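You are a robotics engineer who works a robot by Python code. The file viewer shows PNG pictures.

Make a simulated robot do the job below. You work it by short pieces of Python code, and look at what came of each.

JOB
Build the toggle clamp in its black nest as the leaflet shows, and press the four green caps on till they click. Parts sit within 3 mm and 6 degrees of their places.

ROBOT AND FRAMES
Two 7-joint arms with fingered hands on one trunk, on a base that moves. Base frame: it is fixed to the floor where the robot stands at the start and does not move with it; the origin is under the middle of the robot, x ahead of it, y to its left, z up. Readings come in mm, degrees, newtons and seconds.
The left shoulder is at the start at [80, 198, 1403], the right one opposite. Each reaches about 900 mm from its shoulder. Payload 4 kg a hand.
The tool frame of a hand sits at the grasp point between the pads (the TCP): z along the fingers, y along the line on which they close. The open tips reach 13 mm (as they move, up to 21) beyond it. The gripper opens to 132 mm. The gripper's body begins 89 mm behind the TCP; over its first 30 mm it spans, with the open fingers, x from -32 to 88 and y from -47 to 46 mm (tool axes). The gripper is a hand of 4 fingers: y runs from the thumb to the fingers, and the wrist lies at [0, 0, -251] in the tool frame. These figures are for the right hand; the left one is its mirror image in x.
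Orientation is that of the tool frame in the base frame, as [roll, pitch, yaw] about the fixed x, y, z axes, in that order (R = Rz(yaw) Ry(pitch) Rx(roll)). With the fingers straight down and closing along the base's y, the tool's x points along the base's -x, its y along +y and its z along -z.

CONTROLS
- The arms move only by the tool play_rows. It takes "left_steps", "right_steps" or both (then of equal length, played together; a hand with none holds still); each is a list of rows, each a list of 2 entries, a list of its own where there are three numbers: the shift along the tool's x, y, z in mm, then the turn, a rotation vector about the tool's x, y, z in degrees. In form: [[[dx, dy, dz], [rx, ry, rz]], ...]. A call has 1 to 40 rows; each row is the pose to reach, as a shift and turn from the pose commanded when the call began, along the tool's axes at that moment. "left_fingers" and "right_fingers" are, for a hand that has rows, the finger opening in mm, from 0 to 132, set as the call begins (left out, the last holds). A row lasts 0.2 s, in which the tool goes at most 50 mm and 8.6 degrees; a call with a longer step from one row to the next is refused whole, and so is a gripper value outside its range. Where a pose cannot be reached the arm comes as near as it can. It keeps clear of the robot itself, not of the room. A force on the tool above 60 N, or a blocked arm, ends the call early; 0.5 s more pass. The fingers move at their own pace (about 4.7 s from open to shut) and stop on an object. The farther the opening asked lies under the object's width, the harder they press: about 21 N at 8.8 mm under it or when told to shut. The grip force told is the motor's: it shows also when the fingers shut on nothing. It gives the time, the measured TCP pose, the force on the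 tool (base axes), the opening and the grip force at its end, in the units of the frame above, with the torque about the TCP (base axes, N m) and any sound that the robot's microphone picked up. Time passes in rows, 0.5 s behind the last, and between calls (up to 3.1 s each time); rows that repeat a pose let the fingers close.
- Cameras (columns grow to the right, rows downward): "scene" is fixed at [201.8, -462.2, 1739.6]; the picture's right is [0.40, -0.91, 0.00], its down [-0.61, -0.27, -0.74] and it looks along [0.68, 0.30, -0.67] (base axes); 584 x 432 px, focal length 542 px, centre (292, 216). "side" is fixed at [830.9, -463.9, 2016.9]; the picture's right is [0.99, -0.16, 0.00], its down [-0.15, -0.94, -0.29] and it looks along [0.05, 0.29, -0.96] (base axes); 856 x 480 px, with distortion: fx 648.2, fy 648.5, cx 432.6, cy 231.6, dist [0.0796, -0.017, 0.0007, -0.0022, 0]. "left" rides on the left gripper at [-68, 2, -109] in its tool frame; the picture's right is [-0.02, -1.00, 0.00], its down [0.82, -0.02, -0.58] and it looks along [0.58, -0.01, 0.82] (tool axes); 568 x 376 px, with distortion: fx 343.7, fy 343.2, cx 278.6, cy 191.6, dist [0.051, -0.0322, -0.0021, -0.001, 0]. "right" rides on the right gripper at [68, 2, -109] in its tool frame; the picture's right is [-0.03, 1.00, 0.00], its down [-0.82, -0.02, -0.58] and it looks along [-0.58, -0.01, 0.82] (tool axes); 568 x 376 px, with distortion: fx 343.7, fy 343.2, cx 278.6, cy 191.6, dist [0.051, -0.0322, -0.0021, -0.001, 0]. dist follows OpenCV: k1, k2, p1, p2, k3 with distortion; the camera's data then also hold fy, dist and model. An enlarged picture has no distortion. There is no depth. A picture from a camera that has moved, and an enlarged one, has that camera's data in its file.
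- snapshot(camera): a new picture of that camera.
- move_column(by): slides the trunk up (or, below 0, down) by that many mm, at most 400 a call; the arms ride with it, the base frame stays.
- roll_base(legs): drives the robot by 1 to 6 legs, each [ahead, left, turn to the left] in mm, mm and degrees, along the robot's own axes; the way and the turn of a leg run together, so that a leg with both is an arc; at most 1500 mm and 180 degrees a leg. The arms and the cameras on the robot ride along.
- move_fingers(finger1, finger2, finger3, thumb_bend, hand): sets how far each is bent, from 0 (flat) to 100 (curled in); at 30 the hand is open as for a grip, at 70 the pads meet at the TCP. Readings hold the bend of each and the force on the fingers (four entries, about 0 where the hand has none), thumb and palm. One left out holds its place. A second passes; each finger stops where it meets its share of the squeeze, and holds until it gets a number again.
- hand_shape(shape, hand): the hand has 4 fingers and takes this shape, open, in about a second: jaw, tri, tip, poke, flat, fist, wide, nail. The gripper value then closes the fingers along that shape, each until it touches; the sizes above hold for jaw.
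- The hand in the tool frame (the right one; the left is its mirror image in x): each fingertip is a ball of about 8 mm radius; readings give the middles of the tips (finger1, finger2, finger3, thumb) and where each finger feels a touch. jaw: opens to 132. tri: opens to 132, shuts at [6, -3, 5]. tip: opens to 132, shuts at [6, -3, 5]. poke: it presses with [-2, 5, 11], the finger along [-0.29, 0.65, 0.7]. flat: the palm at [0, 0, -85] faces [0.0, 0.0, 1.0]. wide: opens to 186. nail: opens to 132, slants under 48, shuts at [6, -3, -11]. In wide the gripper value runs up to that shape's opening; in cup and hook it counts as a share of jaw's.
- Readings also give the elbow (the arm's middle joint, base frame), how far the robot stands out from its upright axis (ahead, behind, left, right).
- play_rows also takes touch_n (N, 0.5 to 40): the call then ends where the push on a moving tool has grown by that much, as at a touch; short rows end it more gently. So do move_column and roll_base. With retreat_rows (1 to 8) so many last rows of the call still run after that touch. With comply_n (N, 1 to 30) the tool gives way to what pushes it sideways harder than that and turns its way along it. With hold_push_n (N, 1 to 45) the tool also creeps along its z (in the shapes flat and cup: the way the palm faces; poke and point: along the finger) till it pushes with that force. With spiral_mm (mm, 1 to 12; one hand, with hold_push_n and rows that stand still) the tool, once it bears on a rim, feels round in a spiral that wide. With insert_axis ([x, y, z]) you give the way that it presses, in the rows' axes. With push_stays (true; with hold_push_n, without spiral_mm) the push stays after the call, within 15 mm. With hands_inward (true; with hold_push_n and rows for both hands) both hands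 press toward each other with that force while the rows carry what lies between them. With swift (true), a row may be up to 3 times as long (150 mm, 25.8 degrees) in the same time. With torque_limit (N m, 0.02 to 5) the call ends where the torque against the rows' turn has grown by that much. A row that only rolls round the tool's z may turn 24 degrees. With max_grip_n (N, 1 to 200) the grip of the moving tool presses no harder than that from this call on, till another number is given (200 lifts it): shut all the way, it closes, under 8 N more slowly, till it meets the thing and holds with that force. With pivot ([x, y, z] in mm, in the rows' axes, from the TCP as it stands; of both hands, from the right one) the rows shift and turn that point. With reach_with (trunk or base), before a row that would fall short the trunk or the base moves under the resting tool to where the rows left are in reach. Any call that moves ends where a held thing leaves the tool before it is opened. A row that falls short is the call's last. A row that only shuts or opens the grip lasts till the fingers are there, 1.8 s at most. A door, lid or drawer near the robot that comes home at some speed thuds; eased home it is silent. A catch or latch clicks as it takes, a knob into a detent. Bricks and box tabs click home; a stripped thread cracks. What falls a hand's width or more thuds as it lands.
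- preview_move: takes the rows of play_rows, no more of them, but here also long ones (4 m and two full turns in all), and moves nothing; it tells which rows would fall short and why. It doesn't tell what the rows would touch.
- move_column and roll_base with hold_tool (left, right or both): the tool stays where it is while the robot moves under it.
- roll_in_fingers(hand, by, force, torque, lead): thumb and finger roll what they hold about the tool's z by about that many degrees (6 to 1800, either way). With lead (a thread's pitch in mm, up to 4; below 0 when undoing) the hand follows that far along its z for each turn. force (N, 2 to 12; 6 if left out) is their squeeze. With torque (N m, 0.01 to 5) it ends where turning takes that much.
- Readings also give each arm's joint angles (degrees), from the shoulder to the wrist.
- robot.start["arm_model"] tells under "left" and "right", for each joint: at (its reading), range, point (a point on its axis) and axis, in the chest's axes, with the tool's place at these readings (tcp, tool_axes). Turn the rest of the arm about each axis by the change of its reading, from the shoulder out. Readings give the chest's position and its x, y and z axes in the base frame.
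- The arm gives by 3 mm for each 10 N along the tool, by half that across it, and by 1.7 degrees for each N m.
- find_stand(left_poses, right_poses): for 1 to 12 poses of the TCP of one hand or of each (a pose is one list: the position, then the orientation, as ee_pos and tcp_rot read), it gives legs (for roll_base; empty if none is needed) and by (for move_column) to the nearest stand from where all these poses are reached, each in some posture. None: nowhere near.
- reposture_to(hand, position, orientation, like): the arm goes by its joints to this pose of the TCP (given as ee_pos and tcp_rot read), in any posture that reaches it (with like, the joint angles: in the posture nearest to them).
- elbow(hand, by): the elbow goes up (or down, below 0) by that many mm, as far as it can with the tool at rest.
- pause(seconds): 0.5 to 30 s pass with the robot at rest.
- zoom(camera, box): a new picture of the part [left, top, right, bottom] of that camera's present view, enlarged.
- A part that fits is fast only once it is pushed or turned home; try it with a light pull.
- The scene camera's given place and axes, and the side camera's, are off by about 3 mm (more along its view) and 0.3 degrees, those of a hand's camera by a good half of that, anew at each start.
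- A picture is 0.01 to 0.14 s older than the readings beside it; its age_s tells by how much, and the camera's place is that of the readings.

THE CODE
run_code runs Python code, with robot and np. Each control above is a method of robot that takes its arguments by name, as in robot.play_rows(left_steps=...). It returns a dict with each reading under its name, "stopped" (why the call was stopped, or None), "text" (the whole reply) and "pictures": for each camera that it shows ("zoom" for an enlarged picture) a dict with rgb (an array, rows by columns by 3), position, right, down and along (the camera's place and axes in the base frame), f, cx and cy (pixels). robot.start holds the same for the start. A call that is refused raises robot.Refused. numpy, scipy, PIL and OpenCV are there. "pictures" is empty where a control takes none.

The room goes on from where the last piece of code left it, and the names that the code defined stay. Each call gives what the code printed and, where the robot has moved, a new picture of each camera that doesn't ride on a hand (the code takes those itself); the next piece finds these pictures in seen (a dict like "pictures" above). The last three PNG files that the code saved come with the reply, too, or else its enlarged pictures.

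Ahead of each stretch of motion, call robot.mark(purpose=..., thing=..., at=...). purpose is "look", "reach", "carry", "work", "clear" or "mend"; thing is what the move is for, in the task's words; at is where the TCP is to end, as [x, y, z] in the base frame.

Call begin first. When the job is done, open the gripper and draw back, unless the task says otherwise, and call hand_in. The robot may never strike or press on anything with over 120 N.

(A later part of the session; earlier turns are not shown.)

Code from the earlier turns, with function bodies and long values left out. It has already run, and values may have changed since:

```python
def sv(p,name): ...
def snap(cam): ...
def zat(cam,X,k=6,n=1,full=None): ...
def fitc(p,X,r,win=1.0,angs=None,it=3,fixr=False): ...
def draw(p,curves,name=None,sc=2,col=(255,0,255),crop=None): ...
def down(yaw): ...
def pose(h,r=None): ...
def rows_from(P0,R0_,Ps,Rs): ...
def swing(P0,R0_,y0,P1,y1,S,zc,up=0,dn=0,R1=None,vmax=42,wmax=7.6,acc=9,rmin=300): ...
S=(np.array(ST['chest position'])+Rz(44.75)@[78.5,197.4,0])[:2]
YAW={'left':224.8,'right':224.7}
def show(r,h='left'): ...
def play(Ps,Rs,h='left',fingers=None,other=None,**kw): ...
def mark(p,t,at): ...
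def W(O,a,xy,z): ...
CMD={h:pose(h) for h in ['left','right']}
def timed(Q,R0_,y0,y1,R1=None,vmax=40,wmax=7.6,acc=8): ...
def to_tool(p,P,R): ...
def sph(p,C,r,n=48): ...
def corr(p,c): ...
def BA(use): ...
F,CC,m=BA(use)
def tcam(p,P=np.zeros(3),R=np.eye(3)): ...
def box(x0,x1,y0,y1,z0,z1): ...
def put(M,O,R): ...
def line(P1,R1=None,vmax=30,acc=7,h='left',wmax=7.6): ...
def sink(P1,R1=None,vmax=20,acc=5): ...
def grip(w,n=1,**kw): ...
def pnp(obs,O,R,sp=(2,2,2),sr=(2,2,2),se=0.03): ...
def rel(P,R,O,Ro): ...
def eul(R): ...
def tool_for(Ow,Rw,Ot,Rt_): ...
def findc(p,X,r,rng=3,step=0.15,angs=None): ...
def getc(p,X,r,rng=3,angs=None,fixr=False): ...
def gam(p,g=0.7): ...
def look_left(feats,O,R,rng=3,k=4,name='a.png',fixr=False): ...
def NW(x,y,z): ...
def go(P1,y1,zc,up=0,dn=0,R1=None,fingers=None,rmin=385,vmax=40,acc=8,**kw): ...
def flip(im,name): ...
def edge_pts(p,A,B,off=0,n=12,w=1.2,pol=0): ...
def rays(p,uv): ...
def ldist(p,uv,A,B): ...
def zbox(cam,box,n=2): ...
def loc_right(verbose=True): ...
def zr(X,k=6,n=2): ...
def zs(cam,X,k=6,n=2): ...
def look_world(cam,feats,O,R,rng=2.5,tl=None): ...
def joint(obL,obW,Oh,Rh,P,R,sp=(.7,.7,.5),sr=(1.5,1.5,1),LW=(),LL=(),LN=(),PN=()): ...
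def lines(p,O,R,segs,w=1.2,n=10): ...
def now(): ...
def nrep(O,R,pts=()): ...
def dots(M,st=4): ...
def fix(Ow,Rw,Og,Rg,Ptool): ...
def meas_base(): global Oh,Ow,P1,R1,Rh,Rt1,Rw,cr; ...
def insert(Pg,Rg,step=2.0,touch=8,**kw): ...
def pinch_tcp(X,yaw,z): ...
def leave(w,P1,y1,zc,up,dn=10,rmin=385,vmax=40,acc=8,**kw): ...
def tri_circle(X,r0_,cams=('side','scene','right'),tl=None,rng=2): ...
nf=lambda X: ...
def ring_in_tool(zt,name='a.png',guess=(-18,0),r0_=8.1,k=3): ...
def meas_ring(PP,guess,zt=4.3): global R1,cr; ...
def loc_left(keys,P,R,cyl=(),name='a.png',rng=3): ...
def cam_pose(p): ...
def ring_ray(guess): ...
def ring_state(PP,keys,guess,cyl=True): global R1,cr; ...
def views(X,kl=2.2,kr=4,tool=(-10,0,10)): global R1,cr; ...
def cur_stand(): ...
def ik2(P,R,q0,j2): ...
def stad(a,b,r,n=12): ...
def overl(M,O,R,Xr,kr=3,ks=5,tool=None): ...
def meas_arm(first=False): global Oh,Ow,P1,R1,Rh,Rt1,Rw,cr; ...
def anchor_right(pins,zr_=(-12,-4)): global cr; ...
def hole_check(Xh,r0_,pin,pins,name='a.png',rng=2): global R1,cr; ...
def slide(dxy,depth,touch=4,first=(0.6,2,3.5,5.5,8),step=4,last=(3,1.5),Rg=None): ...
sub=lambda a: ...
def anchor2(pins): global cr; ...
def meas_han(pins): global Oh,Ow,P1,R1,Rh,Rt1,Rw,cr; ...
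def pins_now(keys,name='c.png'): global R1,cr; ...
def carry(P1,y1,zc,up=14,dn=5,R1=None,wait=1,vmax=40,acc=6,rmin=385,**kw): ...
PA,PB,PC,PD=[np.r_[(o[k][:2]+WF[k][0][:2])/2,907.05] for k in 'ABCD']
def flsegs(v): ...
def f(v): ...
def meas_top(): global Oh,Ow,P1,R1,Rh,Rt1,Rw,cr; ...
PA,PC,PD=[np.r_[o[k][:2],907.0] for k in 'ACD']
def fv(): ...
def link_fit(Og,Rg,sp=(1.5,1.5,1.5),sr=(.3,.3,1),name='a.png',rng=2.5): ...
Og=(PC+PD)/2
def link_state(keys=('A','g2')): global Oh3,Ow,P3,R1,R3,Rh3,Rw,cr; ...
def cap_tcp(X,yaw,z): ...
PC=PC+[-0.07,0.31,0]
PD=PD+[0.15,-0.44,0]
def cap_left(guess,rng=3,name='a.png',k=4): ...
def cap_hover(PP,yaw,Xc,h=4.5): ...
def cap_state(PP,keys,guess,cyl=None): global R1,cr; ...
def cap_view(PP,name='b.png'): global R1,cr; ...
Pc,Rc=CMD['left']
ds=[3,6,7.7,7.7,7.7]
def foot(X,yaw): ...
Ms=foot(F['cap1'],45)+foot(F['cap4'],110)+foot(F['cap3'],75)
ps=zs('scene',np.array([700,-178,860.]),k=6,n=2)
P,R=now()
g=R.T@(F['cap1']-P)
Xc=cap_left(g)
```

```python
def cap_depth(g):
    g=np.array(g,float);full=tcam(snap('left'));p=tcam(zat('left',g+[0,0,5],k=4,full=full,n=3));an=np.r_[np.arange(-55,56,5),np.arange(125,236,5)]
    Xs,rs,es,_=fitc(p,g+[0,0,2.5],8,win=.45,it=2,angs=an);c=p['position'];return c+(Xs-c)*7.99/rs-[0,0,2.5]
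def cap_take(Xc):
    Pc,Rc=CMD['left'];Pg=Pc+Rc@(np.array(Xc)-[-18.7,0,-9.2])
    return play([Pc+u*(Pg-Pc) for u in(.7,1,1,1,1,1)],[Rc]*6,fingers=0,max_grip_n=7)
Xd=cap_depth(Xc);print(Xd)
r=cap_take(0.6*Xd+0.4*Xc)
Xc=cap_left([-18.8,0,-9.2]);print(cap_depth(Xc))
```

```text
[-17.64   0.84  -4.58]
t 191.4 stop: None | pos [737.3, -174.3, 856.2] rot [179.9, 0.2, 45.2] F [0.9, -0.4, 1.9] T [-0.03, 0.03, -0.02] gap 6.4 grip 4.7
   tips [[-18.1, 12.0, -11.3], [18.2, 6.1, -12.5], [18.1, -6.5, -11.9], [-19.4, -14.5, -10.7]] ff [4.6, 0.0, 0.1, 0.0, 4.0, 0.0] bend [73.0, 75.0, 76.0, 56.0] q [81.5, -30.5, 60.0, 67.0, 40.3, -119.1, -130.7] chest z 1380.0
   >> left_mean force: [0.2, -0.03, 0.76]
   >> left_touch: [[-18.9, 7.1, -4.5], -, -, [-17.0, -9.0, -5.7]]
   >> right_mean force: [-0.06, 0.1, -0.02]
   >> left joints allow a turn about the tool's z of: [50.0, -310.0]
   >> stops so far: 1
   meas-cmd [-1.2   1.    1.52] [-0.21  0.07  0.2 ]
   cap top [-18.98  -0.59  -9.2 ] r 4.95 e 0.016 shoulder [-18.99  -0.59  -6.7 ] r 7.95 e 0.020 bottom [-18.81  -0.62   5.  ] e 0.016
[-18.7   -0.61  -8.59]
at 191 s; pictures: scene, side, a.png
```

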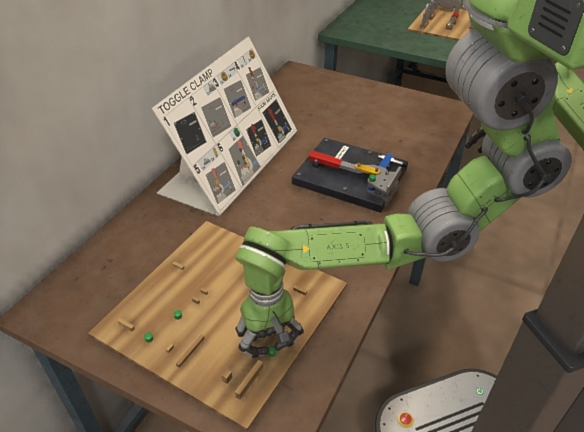

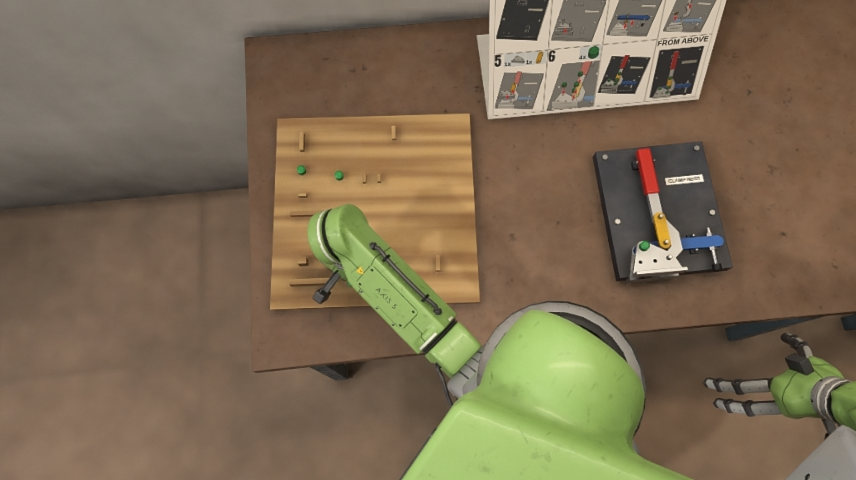

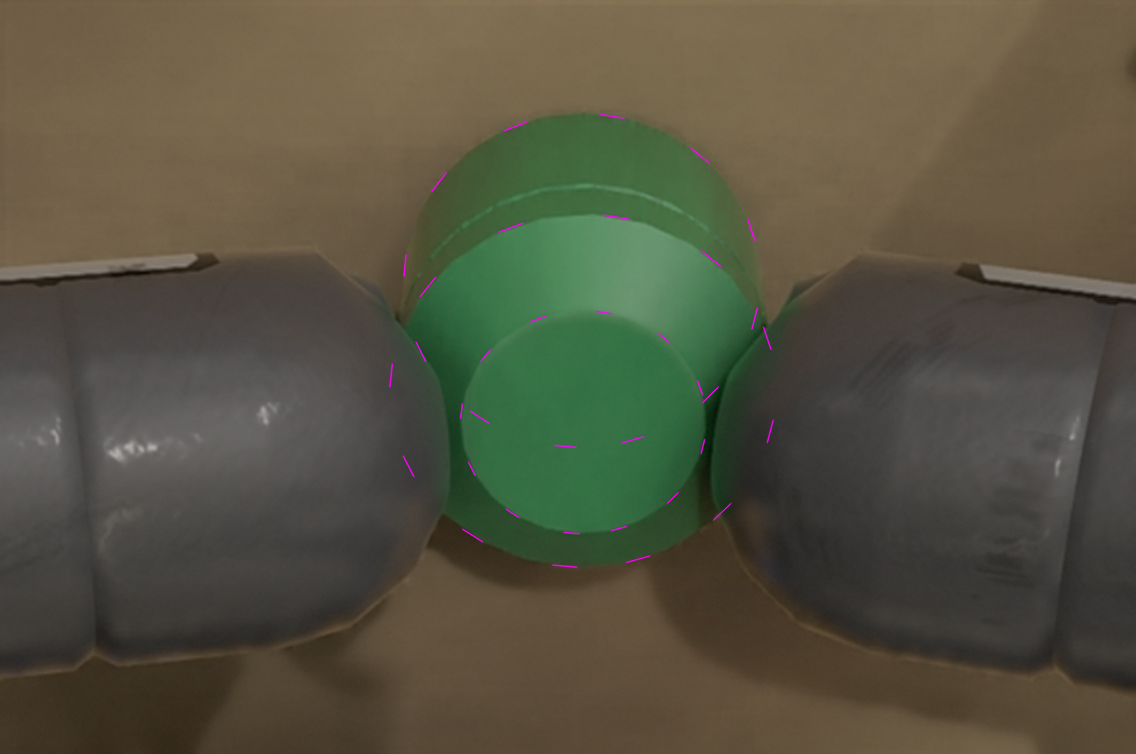

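```python
mark('carry','green cap',cap_tcp(PB,92,904.5))
Xc=np.array([-18.7,-0.6,-8.3])
r=carry(cap_hover(PB,92,Xc)+[0.7,0,0],92,936,up=16,dn=6,wait=0)
Xb,Rw,Xc=cap_state(PB,['g1'],Xc)
sv(gam(tcam(snap('left'))),'a.png')
```

```text
23 every row is in reach
t 197.1 stop: None | pos [1286.3, -220.1, 918.0] rot [179.8, 0.1, 91.9] F [0.1, -0.5, 0.3] T [0.03, -0.01, 0.01] gap 3.6 grip 6.6
   tips [[-17.8, 12.7, -10.9], [17.9, 6.0, -11.1], [18.1, -5.0, -11.3], [-19.1, -13.9, -9.8]] ff [6.7, 0.0, 0.0, 0.0, 6.9, 0.1] bend [72.0, 75.0, 76.0, 57.0] q [-11.9, -20.9, 84.2, 31.4, 38.8, -116.0, 7.6] chest z 1382.2
   >> left_touch: [[-20.7, 6.9, -4.7], -, -, [-19.5, -9.4, -2.7]]
   >> left joints allow a turn about the tool's z of: [200.0, -160.0]
   >> stops so far: 1
   meas-cmd [-1.    0.45  0.55] [-0.09 -0.2  -0.1 ]
   cap top [-19.29  -0.75  -8.3 ] r 4.88 e 0.020 shoulder [-19.36  -0.76  -5.8 ] r 7.80 e 0.021 bottom [-19.31  -0.68   5.9 ] e 0.012
    g1 d [-0.14  0.51  0.  ] r 1.43 e 0.004
   left loc [ 0.18 -0.45 -0.1  -0.   -0.   -0.01] cost 0.1
   right loc 5 [-0.98 -1.37 -0.43 -0.04  0.27  0.03] cost 8.8
   joint: part [ 0.04  0.04  0.   -0.32  0.02 -0.  ] tool [-0.3   0.03 -0.   -0.    0.   -0.01] cost 3.6
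   tcp [1284.94 -220.73  917.99] cmd [1287.3  -220.55  917.45] | cap bottom - pin top [-0.48 -0.82  5.07] axis [-0.01  0.    1.  ]
at 197 s; pictures: scene, side, b.png, c.png, a.png
```

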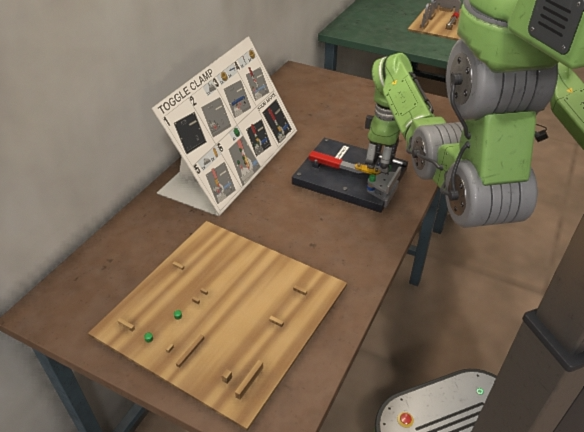

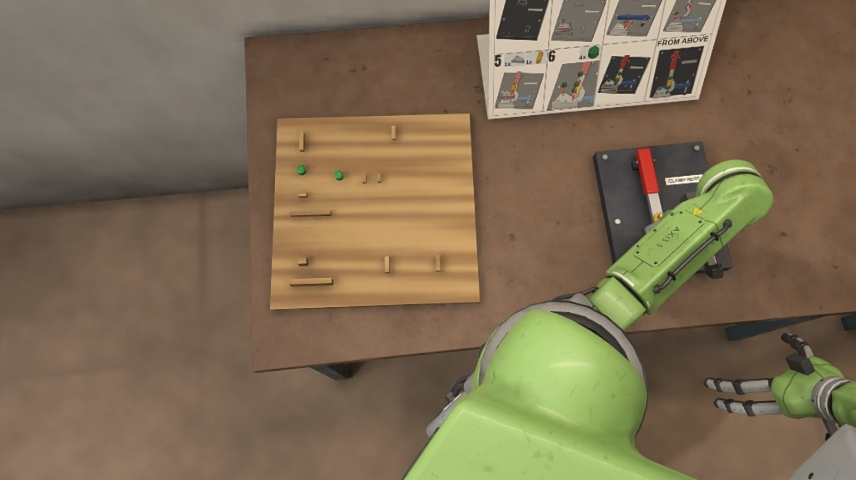

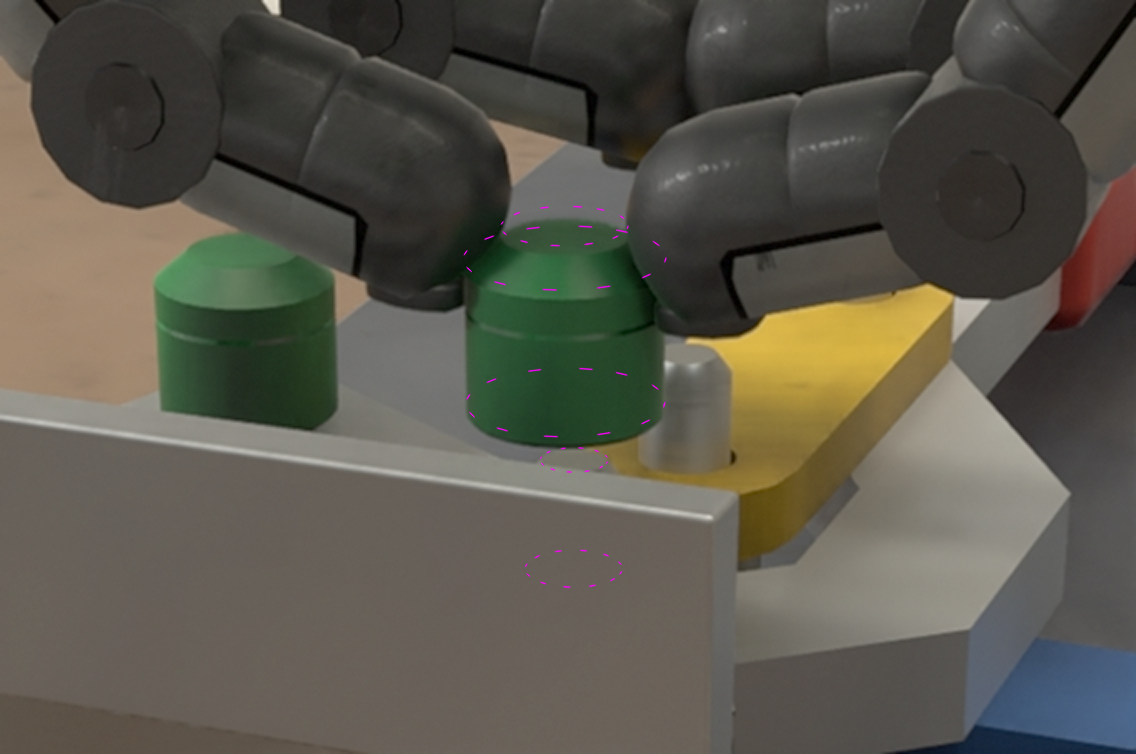

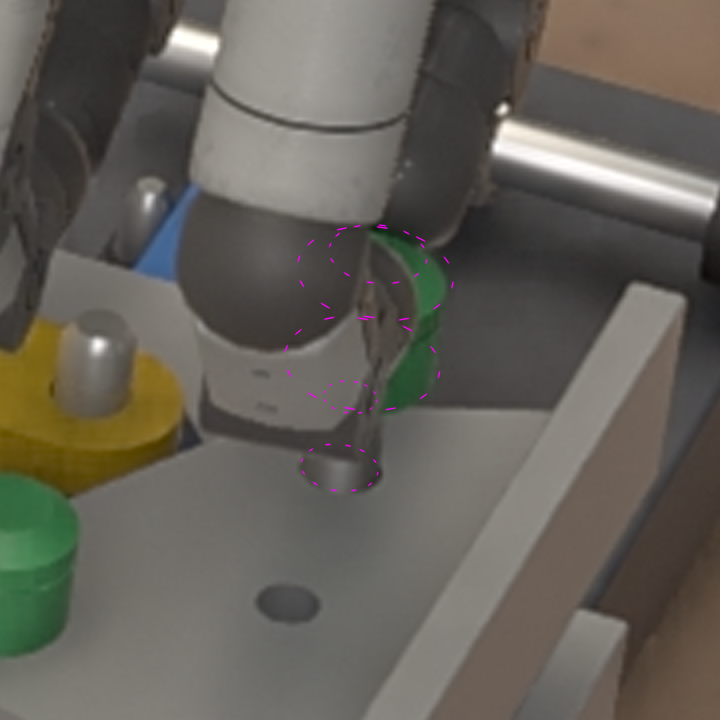

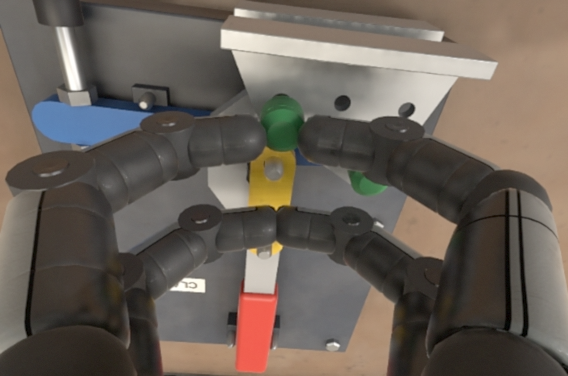

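```python
Xd=cap_depth(Xc);print(Xd)
Xb,Rw,Xc=cap_state(PB,['g1','C'],0.75*Xd+0.25*Xc)
```

```text
[-18.12  -0.81  -5.67]
   cap top [-18.33  -0.79  -6.32] r 4.97 e 0.025 shoulder [-18.44  -0.81  -3.82] r 7.94 e 0.020 bottom [-18.64  -0.73   7.88] e 0.016
    g1 d [-0.14  0.51  0.  ] r 1.43 e 0.005
    C d [-0.02  0.28  0.  ] r 2.71 e 0.014
   left loc [ 0.02 -0.55  0.38 -0.02  0.02 -0.05] cost 0.5
   right loc 5 [-0.96 -1.37 -0.43 -0.04  0.27  0.03] cost 8.8
   joint: part [-0.19  0.04  0.05 -0.33 -1.05 -0.  ] tool [-0.23 -0.01 -0.    0.    0.   -0.  ] cost 1.1
   tcp [1284.85 -220.86  918.47] cmd [1287.3  -220.55  917.45] | cap bottom - pin top [-0.64 -0.4   3.88] axis [-0.01  0.02  1.  ]
at 197 s; pictures: a.png, b.png, c.png
```

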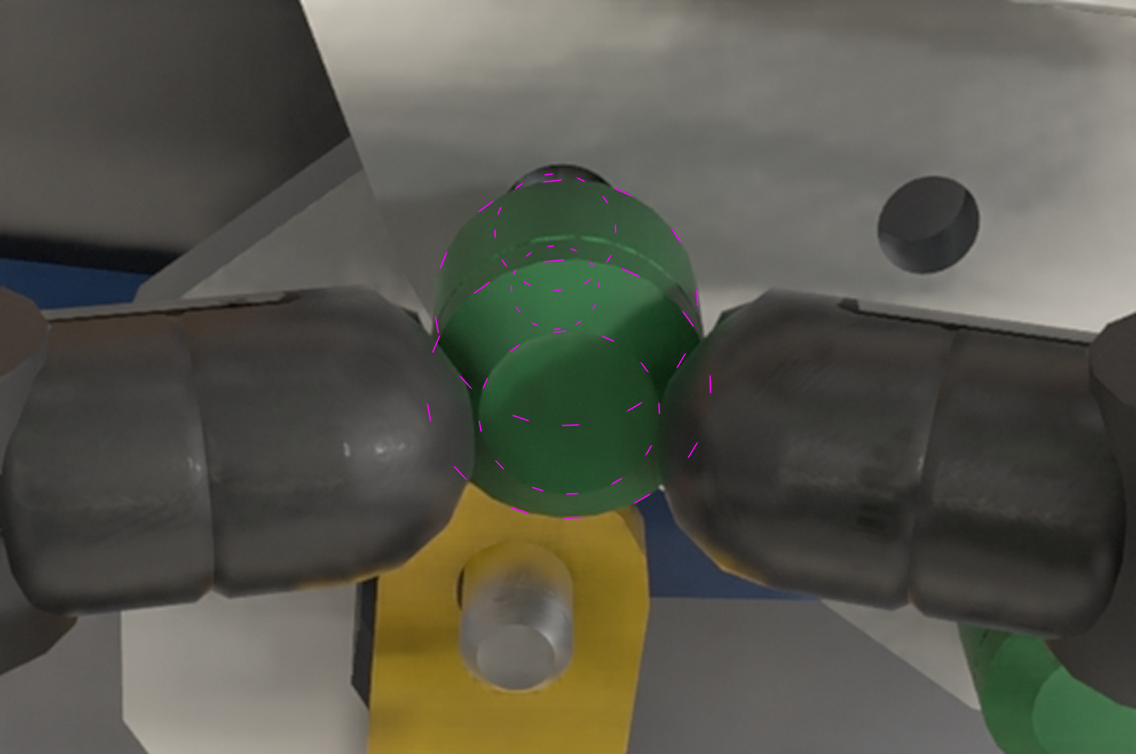

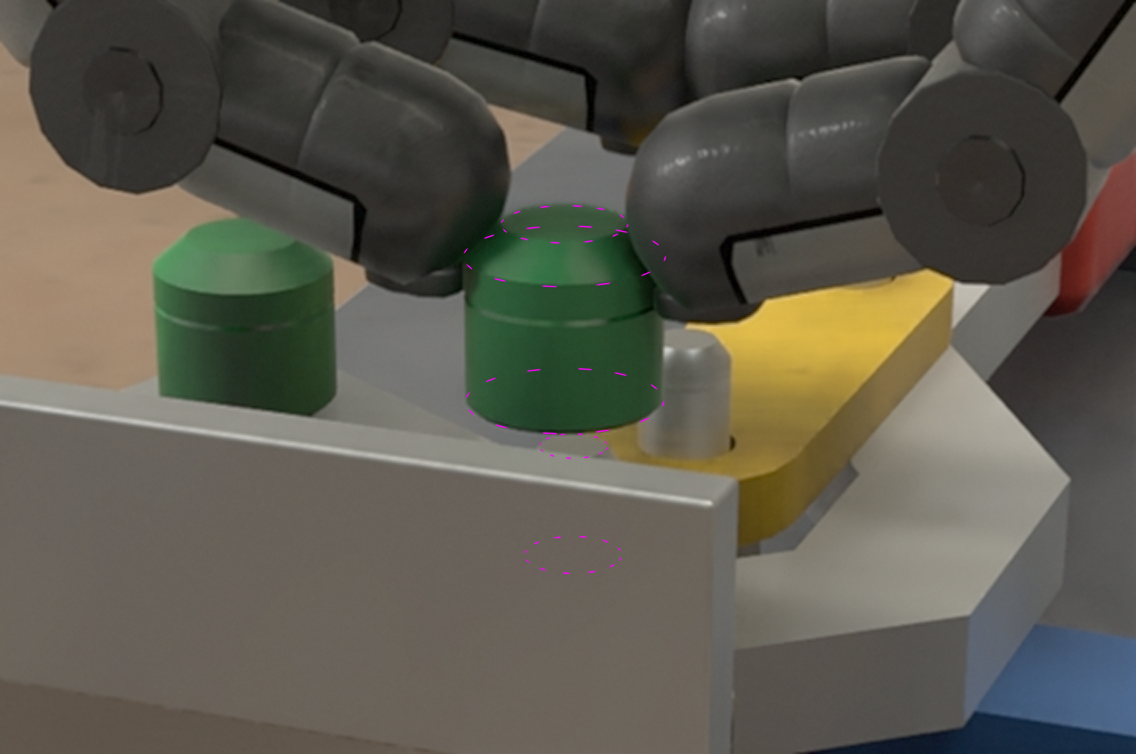

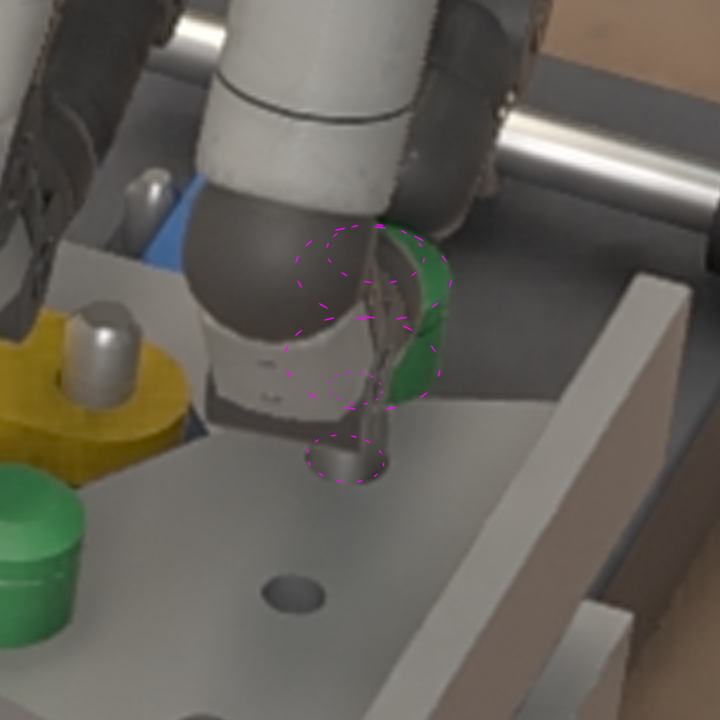

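```python
def cap_on(PP,dxy,h):
    r=slide(np.array(dxy),h+8.7,touch=4,first=(0.8,2.4,4,5.5,7),step=2.5,last=(1.5,))
    if r['stopped'] and pose('left')[0][2]>909: print('met resistance early');return r
    mark('work','green cap',CMD['left'][0]-[0,0,2])
    Pc,Rc=CMD['left'];ds=[1.2,2.4,3.6,4.8,6,7]
    return play([Pc-[0,0,d] for d in ds],[Rc]*len(ds),touch_n=14,max_grip_n=12)
r=cap_on(PB,[0.7,0.2],4.0)
cap_view(PB);Xc=cap_left(Xc)
```

```text
t 199.5 stop: None | pos [1286.8, -221.6, 907.2] rot [179.8, 0.1, 91.9] F [-1.0, -0.1, 2.9] T [-0.09, 0.03, -0.01] gap 3.7 grip 7.4
   tips [[-17.8, 12.7, -10.9], [17.9, 6.0, -11.1], [18.1, -5.0, -11.3], [-19.0, -13.8, -11.1]] ff [8.0, 0.0, 0.0, 0.1, 8.9, 0.0] bend [72.0, 75.0, 76.0, 57.0] q [-12.0, -19.7, 80.7, 32.8, 38.2, -114.8, 7.1] chest z 1382.3
   >> left_touch: [[-18.7, 7.6, -3.8], -, -, [-18.8, -8.8, -2.6]]
   >> left joints allow a turn about the tool's z of: [190.0, -170.0]
   >> stops so far: 1
   meas-cmd [-1.2  -1.25  2.45] [-0.09 -0.2  -0.1 ]
t 200.9 stop: None | pos [1287.5, -220.6, 903.4] rot [179.6, 0.2, 91.6] F [-3.9, -3.7, 14.0] T [-0.29, 0.07, -0.06] gap 5.4 grip 12.3
   tips [[-18.2, 12.1, -11.0], [17.9, 6.0, -11.1], [18.1, -5.0, -11.3], [-17.7, -14.3, -11.0]] ff [14.4, 0.0, 0.1, 0.0, 20.4, 0.0] bend [73.0, 75.0, 76.0, 56.0] q [-11.8, -18.9, 79.9, 32.5, 38.2, -114.3, 6.5] chest z 1381.1
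   >> left_touch: [[-18.8, 6.9, -4.7], -, -, [-19.3, -9.2, -3.7]]
   >> left joints allow a turn about the tool's z of: [190.0, -170.0]
   >> heard: snap
   >> stops so far: 1
   meas-cmd [-0.5  -0.25  5.65] [-0.19 -0.41 -0.4 ]
   cap top [-17.4   -1.05  -6.61] r 5.05 e 0.021 shoulder [-17.43  -1.07  -4.11] r 8.09 e 0.017 bottom [-17.51  -1.15   7.59] e 0.015
at 201 s; pictures: scene, side, b.png, c.png, a.png
```

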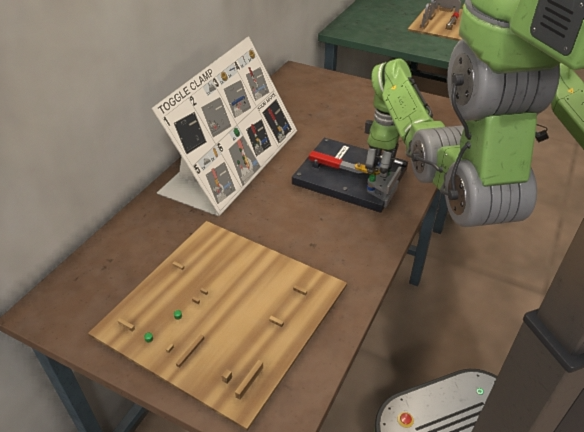

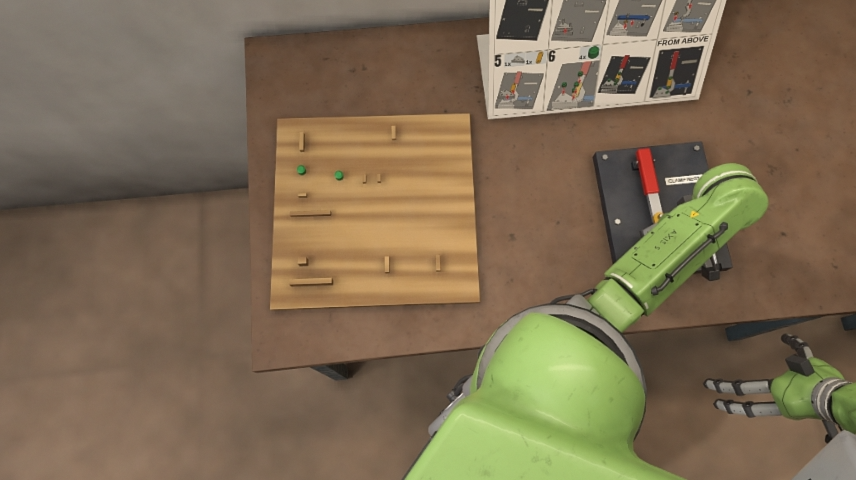

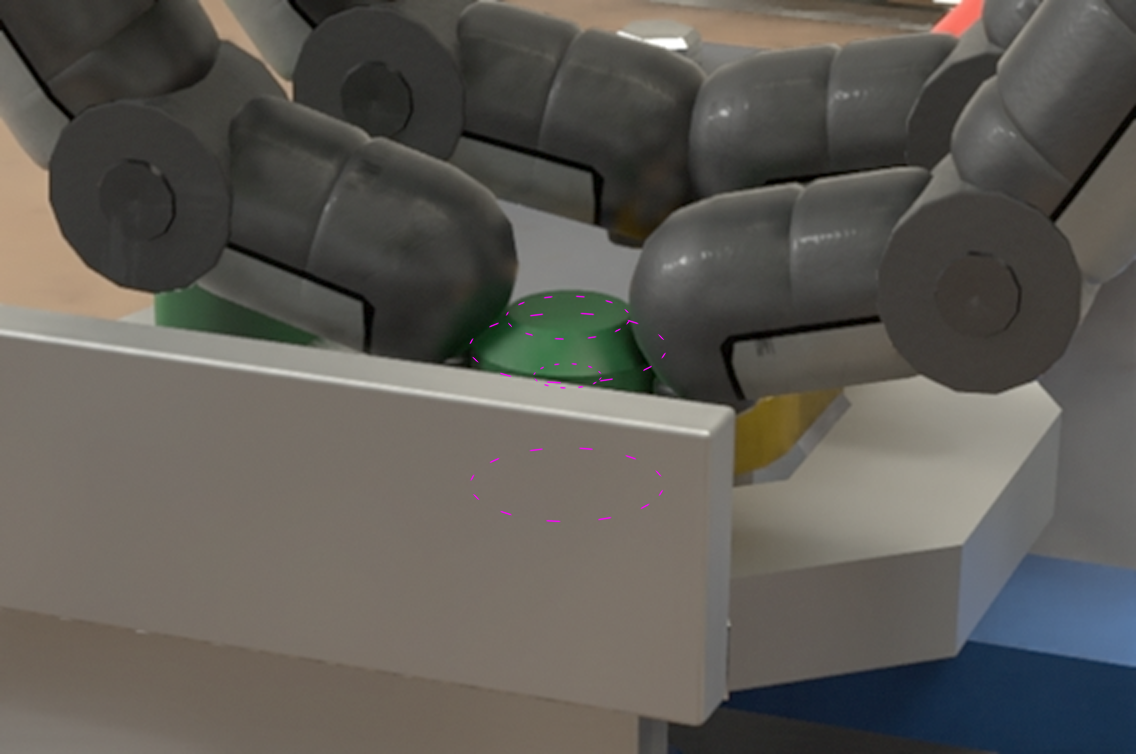

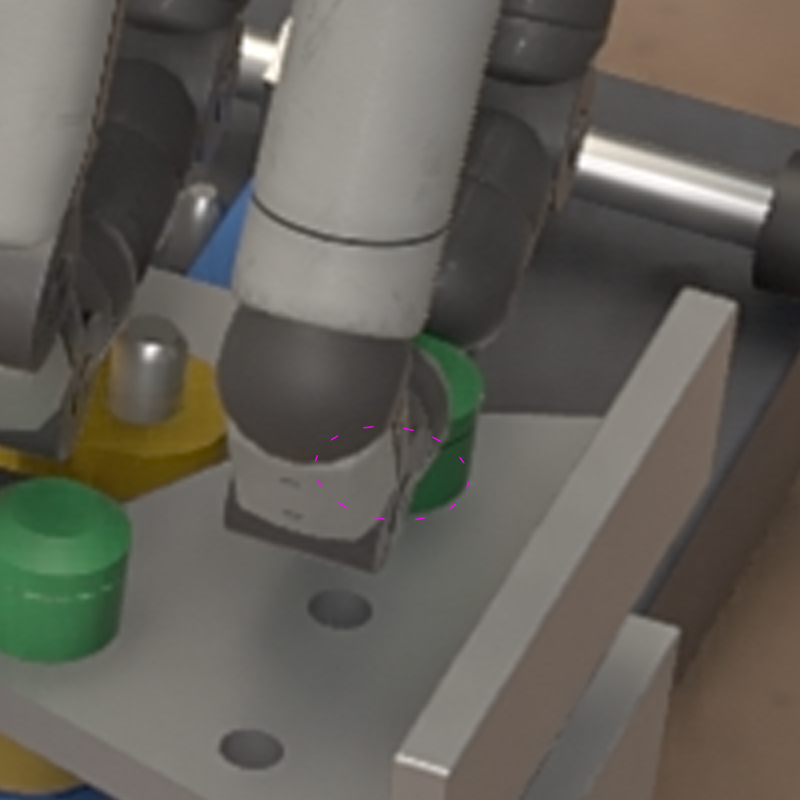

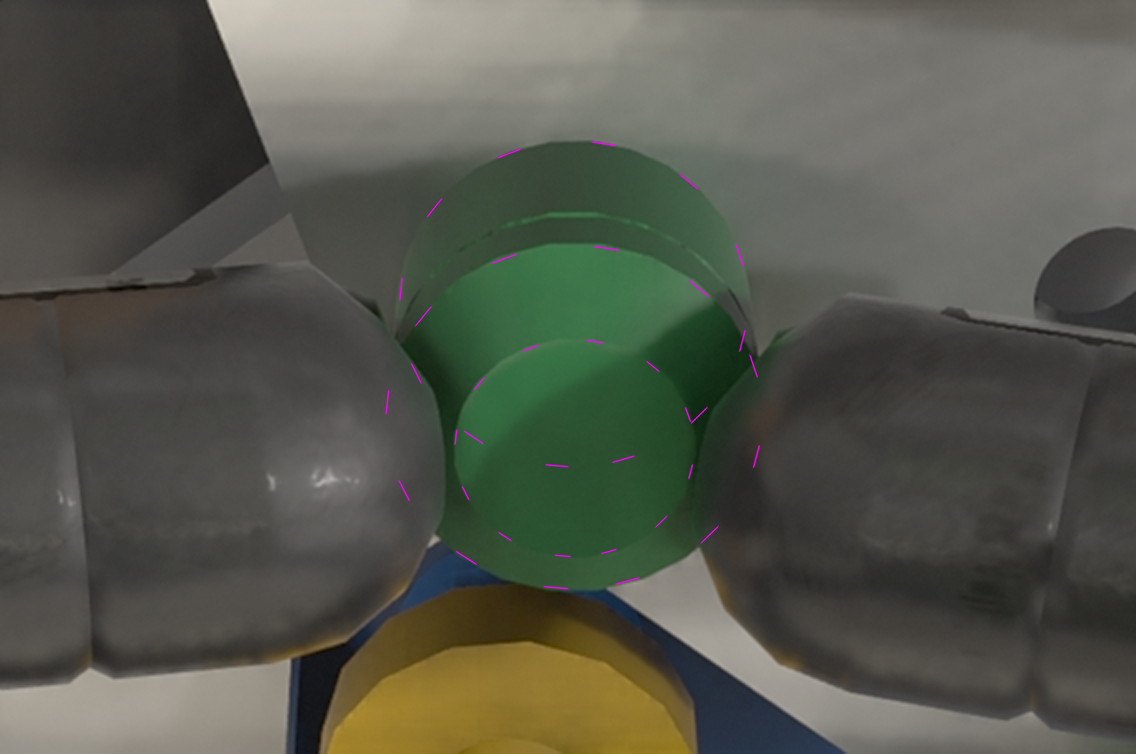

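```python
def cap_pull(up,dxy=(0,0)):
    Pc,Rc=CMD['left'];Pg=Pc+[dxy[0],dxy[1],up];mark('work','green cap',Pg)
    return play([Pc+u*(Pg-Pc) for u in(.4,.8,1,1,1)],[Rc]*5)
r=cap_pull(8.8,(-0.3,-0.4));cap_view(PB)
```

```text
t 202.1 stop: None | pos [1287.5, -221.4, 905.4] rot [179.9, 0.1, 91.8] F [0.4, -0.4, -1.9] T [0.02, 0.04, 0.02] gap 3.1 grip 12.0
   tips [[-17.7, 11.9, -9.2], [17.9, 6.0, -11.1], [18.1, -5.0, -11.3], [-18.2, -12.8, -9.8]] ff [10.3, 0.0, 0.1, 0.1, 11.3, 0.1] bend [72.0, 75.0, 76.0, 57.0] q [-12.1, -19.9, 80.8, 32.9, 38.1, -114.7, 7.2] chest z 1382.3
   >> left_mean force: [0.42, -1.26, -1.94]
   >> left_touch: [[-16.7, 7.9, -3.4], -, -, [-19.0, -9.1, -2.3]]
   >> right_mean force: [0.19, -0.22, -0.29]
   >> left joints allow a turn about the tool's z of: [190.0, -170.0]
   >> stops so far: 1
   meas-cmd [-0.2  -0.65 -1.15] [-0.1 -0.1 -0.2]
at 202 s; pictures: scene, side, b.png, c.png
```

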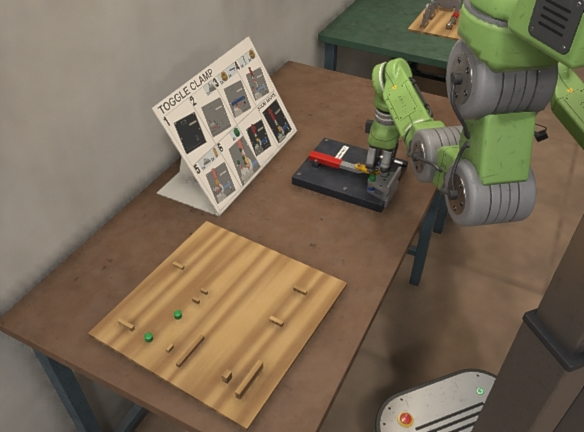

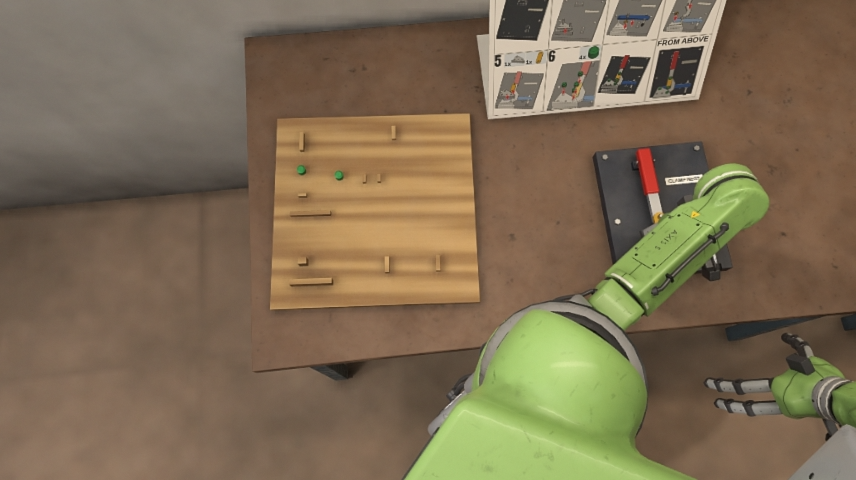

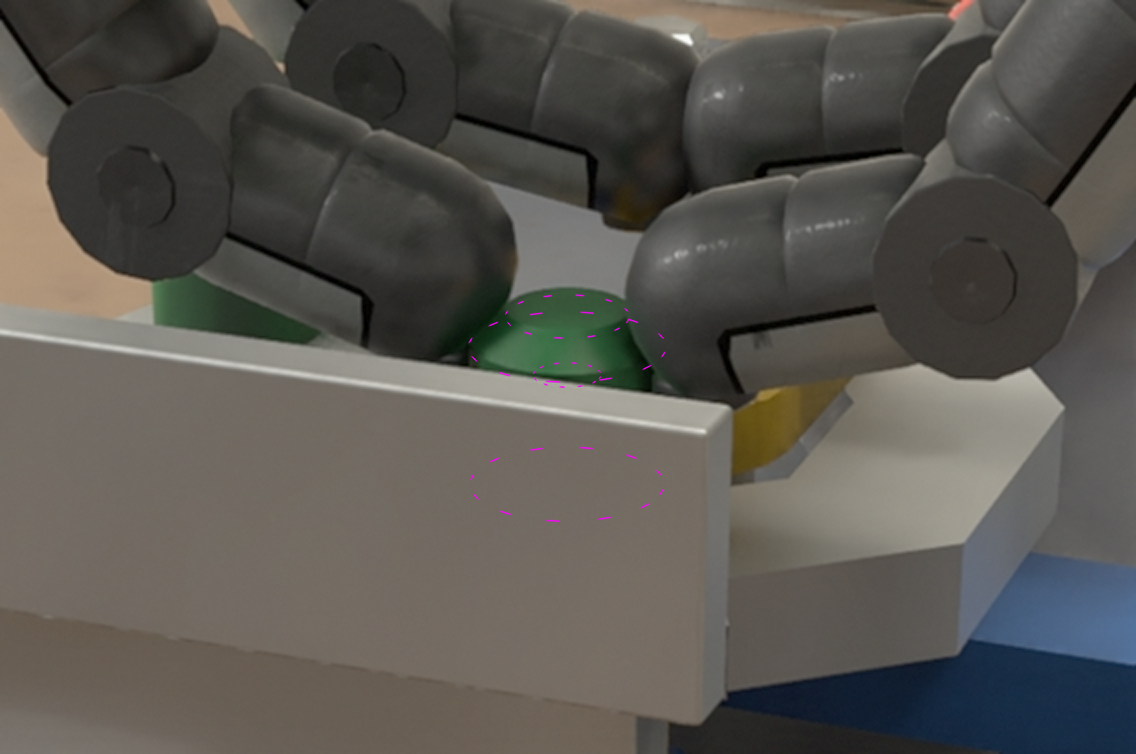

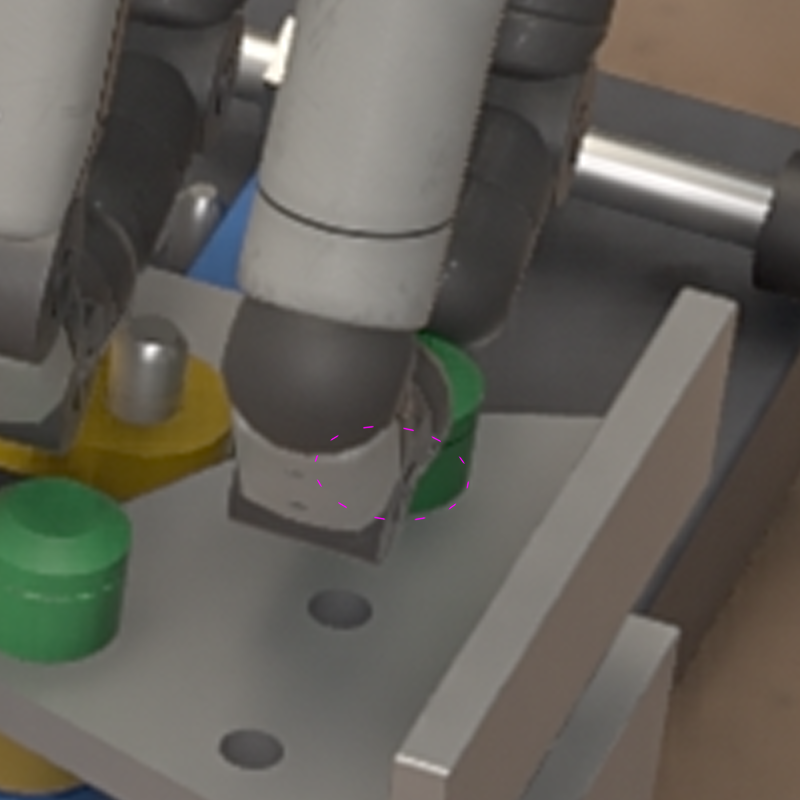

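```python
def leave2(w,P1,y1,zc,up,dn=10,rmin=385,vmax=40,acc=7):
    Pc,Rc=CMD['left'];Ps,Rs=swing(Pc+[0,0,1.6],Rc,YAW['left'],P1,y1,S,zc,up=up,dn=dn,vmax=vmax,acc=acc,rmin=rmin)
    Ps=[Pc+[0,0,d] for d in(0,0.15,0.4,1.6)]+Ps;Rs=[Rc]*4+Rs
    t=robot.preview_move(left_steps=rows_from(*CMD['left'],Ps,Rs))['text'].split('\n')[0];print(len(Ps),t);assert 'short' not in t
    return play(Ps[1:],Rs[1:],fingers=w)
mark('reach','green cap',cap_tcp(F['cap4'],90,855))
r=leave(26,cap_tcp(F['cap4'],90,859)+[1.3,0,0],90,936,up=13,dn=20,acc=7,rmin=385)
P,R=now();g=R.T@(F['cap4']-P);print(g);Xc=cap_left(g);Xd=cap_depth(Xc);print(Xd)
sv(gam(zs('scene',F['cap4'],n=2)),'b.png')
sv(gam(zs('side',Og-[15,15,0],n=2)),'c.png')
for nm,X in(('C',PC),('D',PD)):
    q=zs('side',X,n=3);print(nm,getc(q,X,2.75,rng=1.2)[0]-X)
for nm,X in(('A',PA),('B',PB)):
    q=zs('side',X,n=3);print(nm,getc(q,X+[0,0,5.5],5,rng=1)[0]-X)
```

```text
24 every row is in reach
t 209.1 stop: None | pos [724.6, 42.6, 856.9] rot [179.9, -0.1, 90.1] F [-0.5, 0.1, -0.4] T [0.03, -0.01, 0.0] gap 24.9 grip 0.1
   tips [[-17.8, 21.0, -11.1], [17.9, 21.4, -11.5], [18.2, -21.1, -10.6], [-18.1, -21.7, -10.7]] ff [0.0, 0.1, 0.0, 0.0, 0.0, 0.1] bend [67.0, 67.0, 67.0, 52.0] q [68.7, 22.8, 38.0, 23.6, 31.7, -101.7, -81.9] chest z 1381.7
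   >> left joints allow a turn about the tool's z of: [90.0, -250.0]
   >> stops so far: 1
   meas-cmd [-0.61  0.78 -2.1 ] [ 0.1 -0.1  0.1]
[-18.86  -1.68  -6.82]
   cap top [-18.36  -1.29  -6.82] r 4.99 e 0.021 shoulder [-18.37  -1.3   -4.32] r 7.98 e 0.017 bottom [-18.31  -1.31   7.38] e 0.004
[-18.37  -1.3   -6.82]
C [-0.02 -0.02  0.  ]
D [0.02 0.02 0.  ]
A [ 0.01 -0.03  5.5 ]
B [-0.01 -0.03  5.5 ]
at 209 s; pictures: scene, side, a.png, b.png, c.png
```

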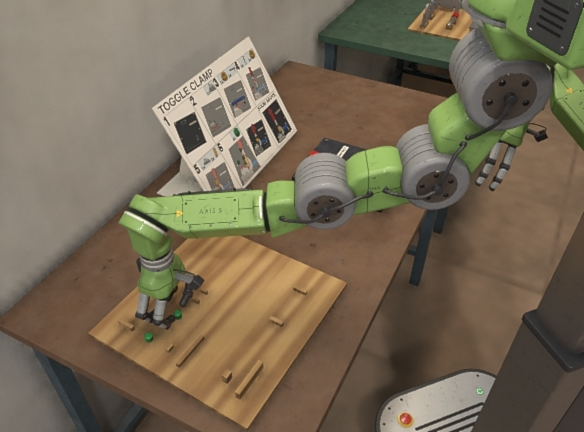

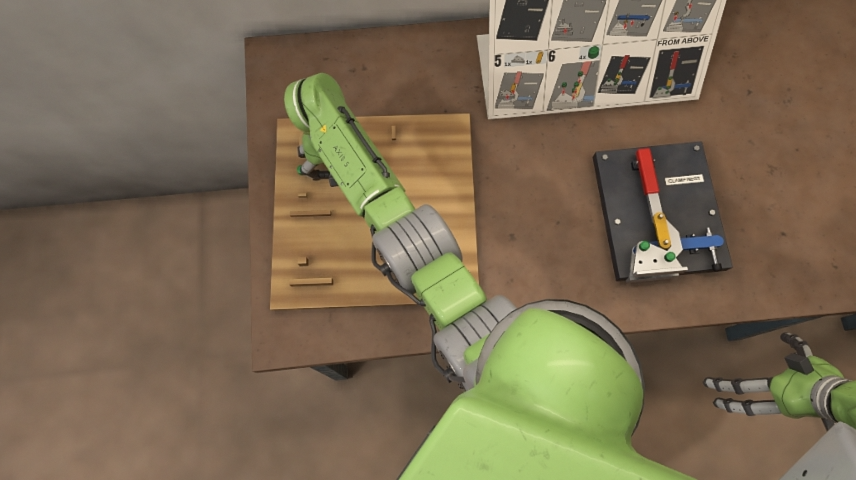

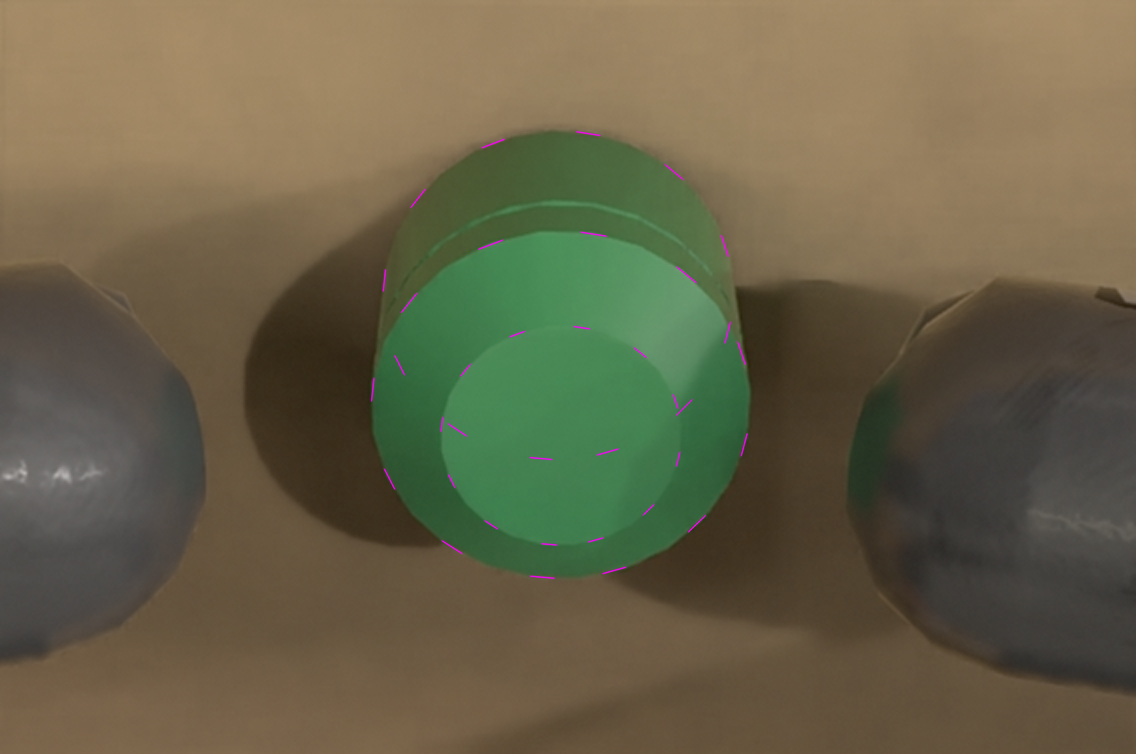

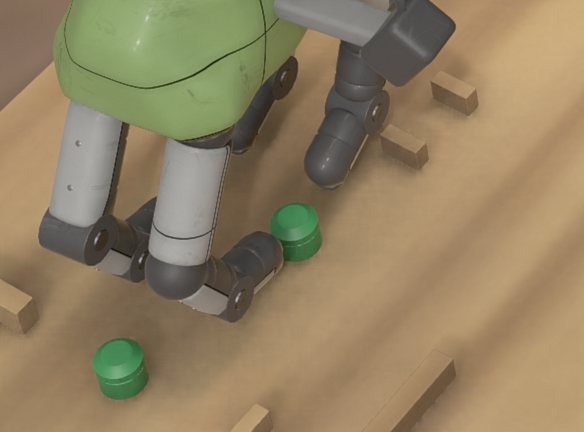

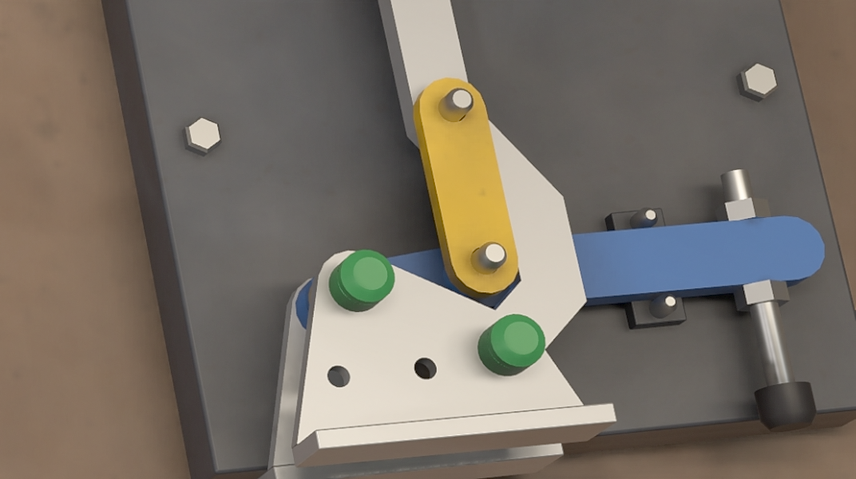

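```python
def cap_take(Xc):
    Pc,Rc=CMD['left'];Pg=Pc+Rc@(np.array(Xc)-[-18.7,0,-9.6])
    return play([Pc+u*(Pg-Pc) for u in(.7,1,1,1,1,1,1)],[Rc]*7,fingers=0,max_grip_n=6)
r=cap_take(Xc)
Xc=cap_left([-18.8,0,-9.2]);print(cap_depth(Xc))
```

```text
t 211.0 stop: None | pos [723.8, 42.7, 856.5] rot [179.9, 0.0, 90.1] F [0.9, -0.6, 1.6] T [-0.04, 0.0, -0.05] gap 4.8 grip 5.2
   tips [[-17.7, 11.8, -10.9], [17.5, 5.7, -11.0], [18.0, -6.1, -10.9], [-17.7, -14.2, -11.2]] ff [4.9, 0.0, 0.0, 0.1, 4.9, 0.1] bend [73.0, 75.0, 76.0, 56.0] q [68.8, 23.4, 37.3, 23.4, 31.5, -101.3, -82.2] chest z 1381.7
   >> left_mean force: [-0.07, -0.07, 0.7]
   >> left_touch: [[-19.1, 6.8, -3.6], -, -, [-18.2, -8.7, -5.0]]
   >> right_mean force: [-0.4, 0.21, 0.03]
   >> left joints allow a turn about the tool's z of: [90.0, -260.0]
   >> stops so far: 1
   meas-cmd [-0.1   0.55  0.28] [ 0.  -0.1  0.1]
   cap top [-19.68  -0.63  -9.2 ] r 4.90 e 0.017 shoulder [-19.66  -0.63  -6.7 ] r 7.85 e 0.014 bottom [-19.36  -0.65   5.  ] e 0.021
[-18.76  -0.68  -7.31]
at 211 s; pictures: scene, side, a.png
```

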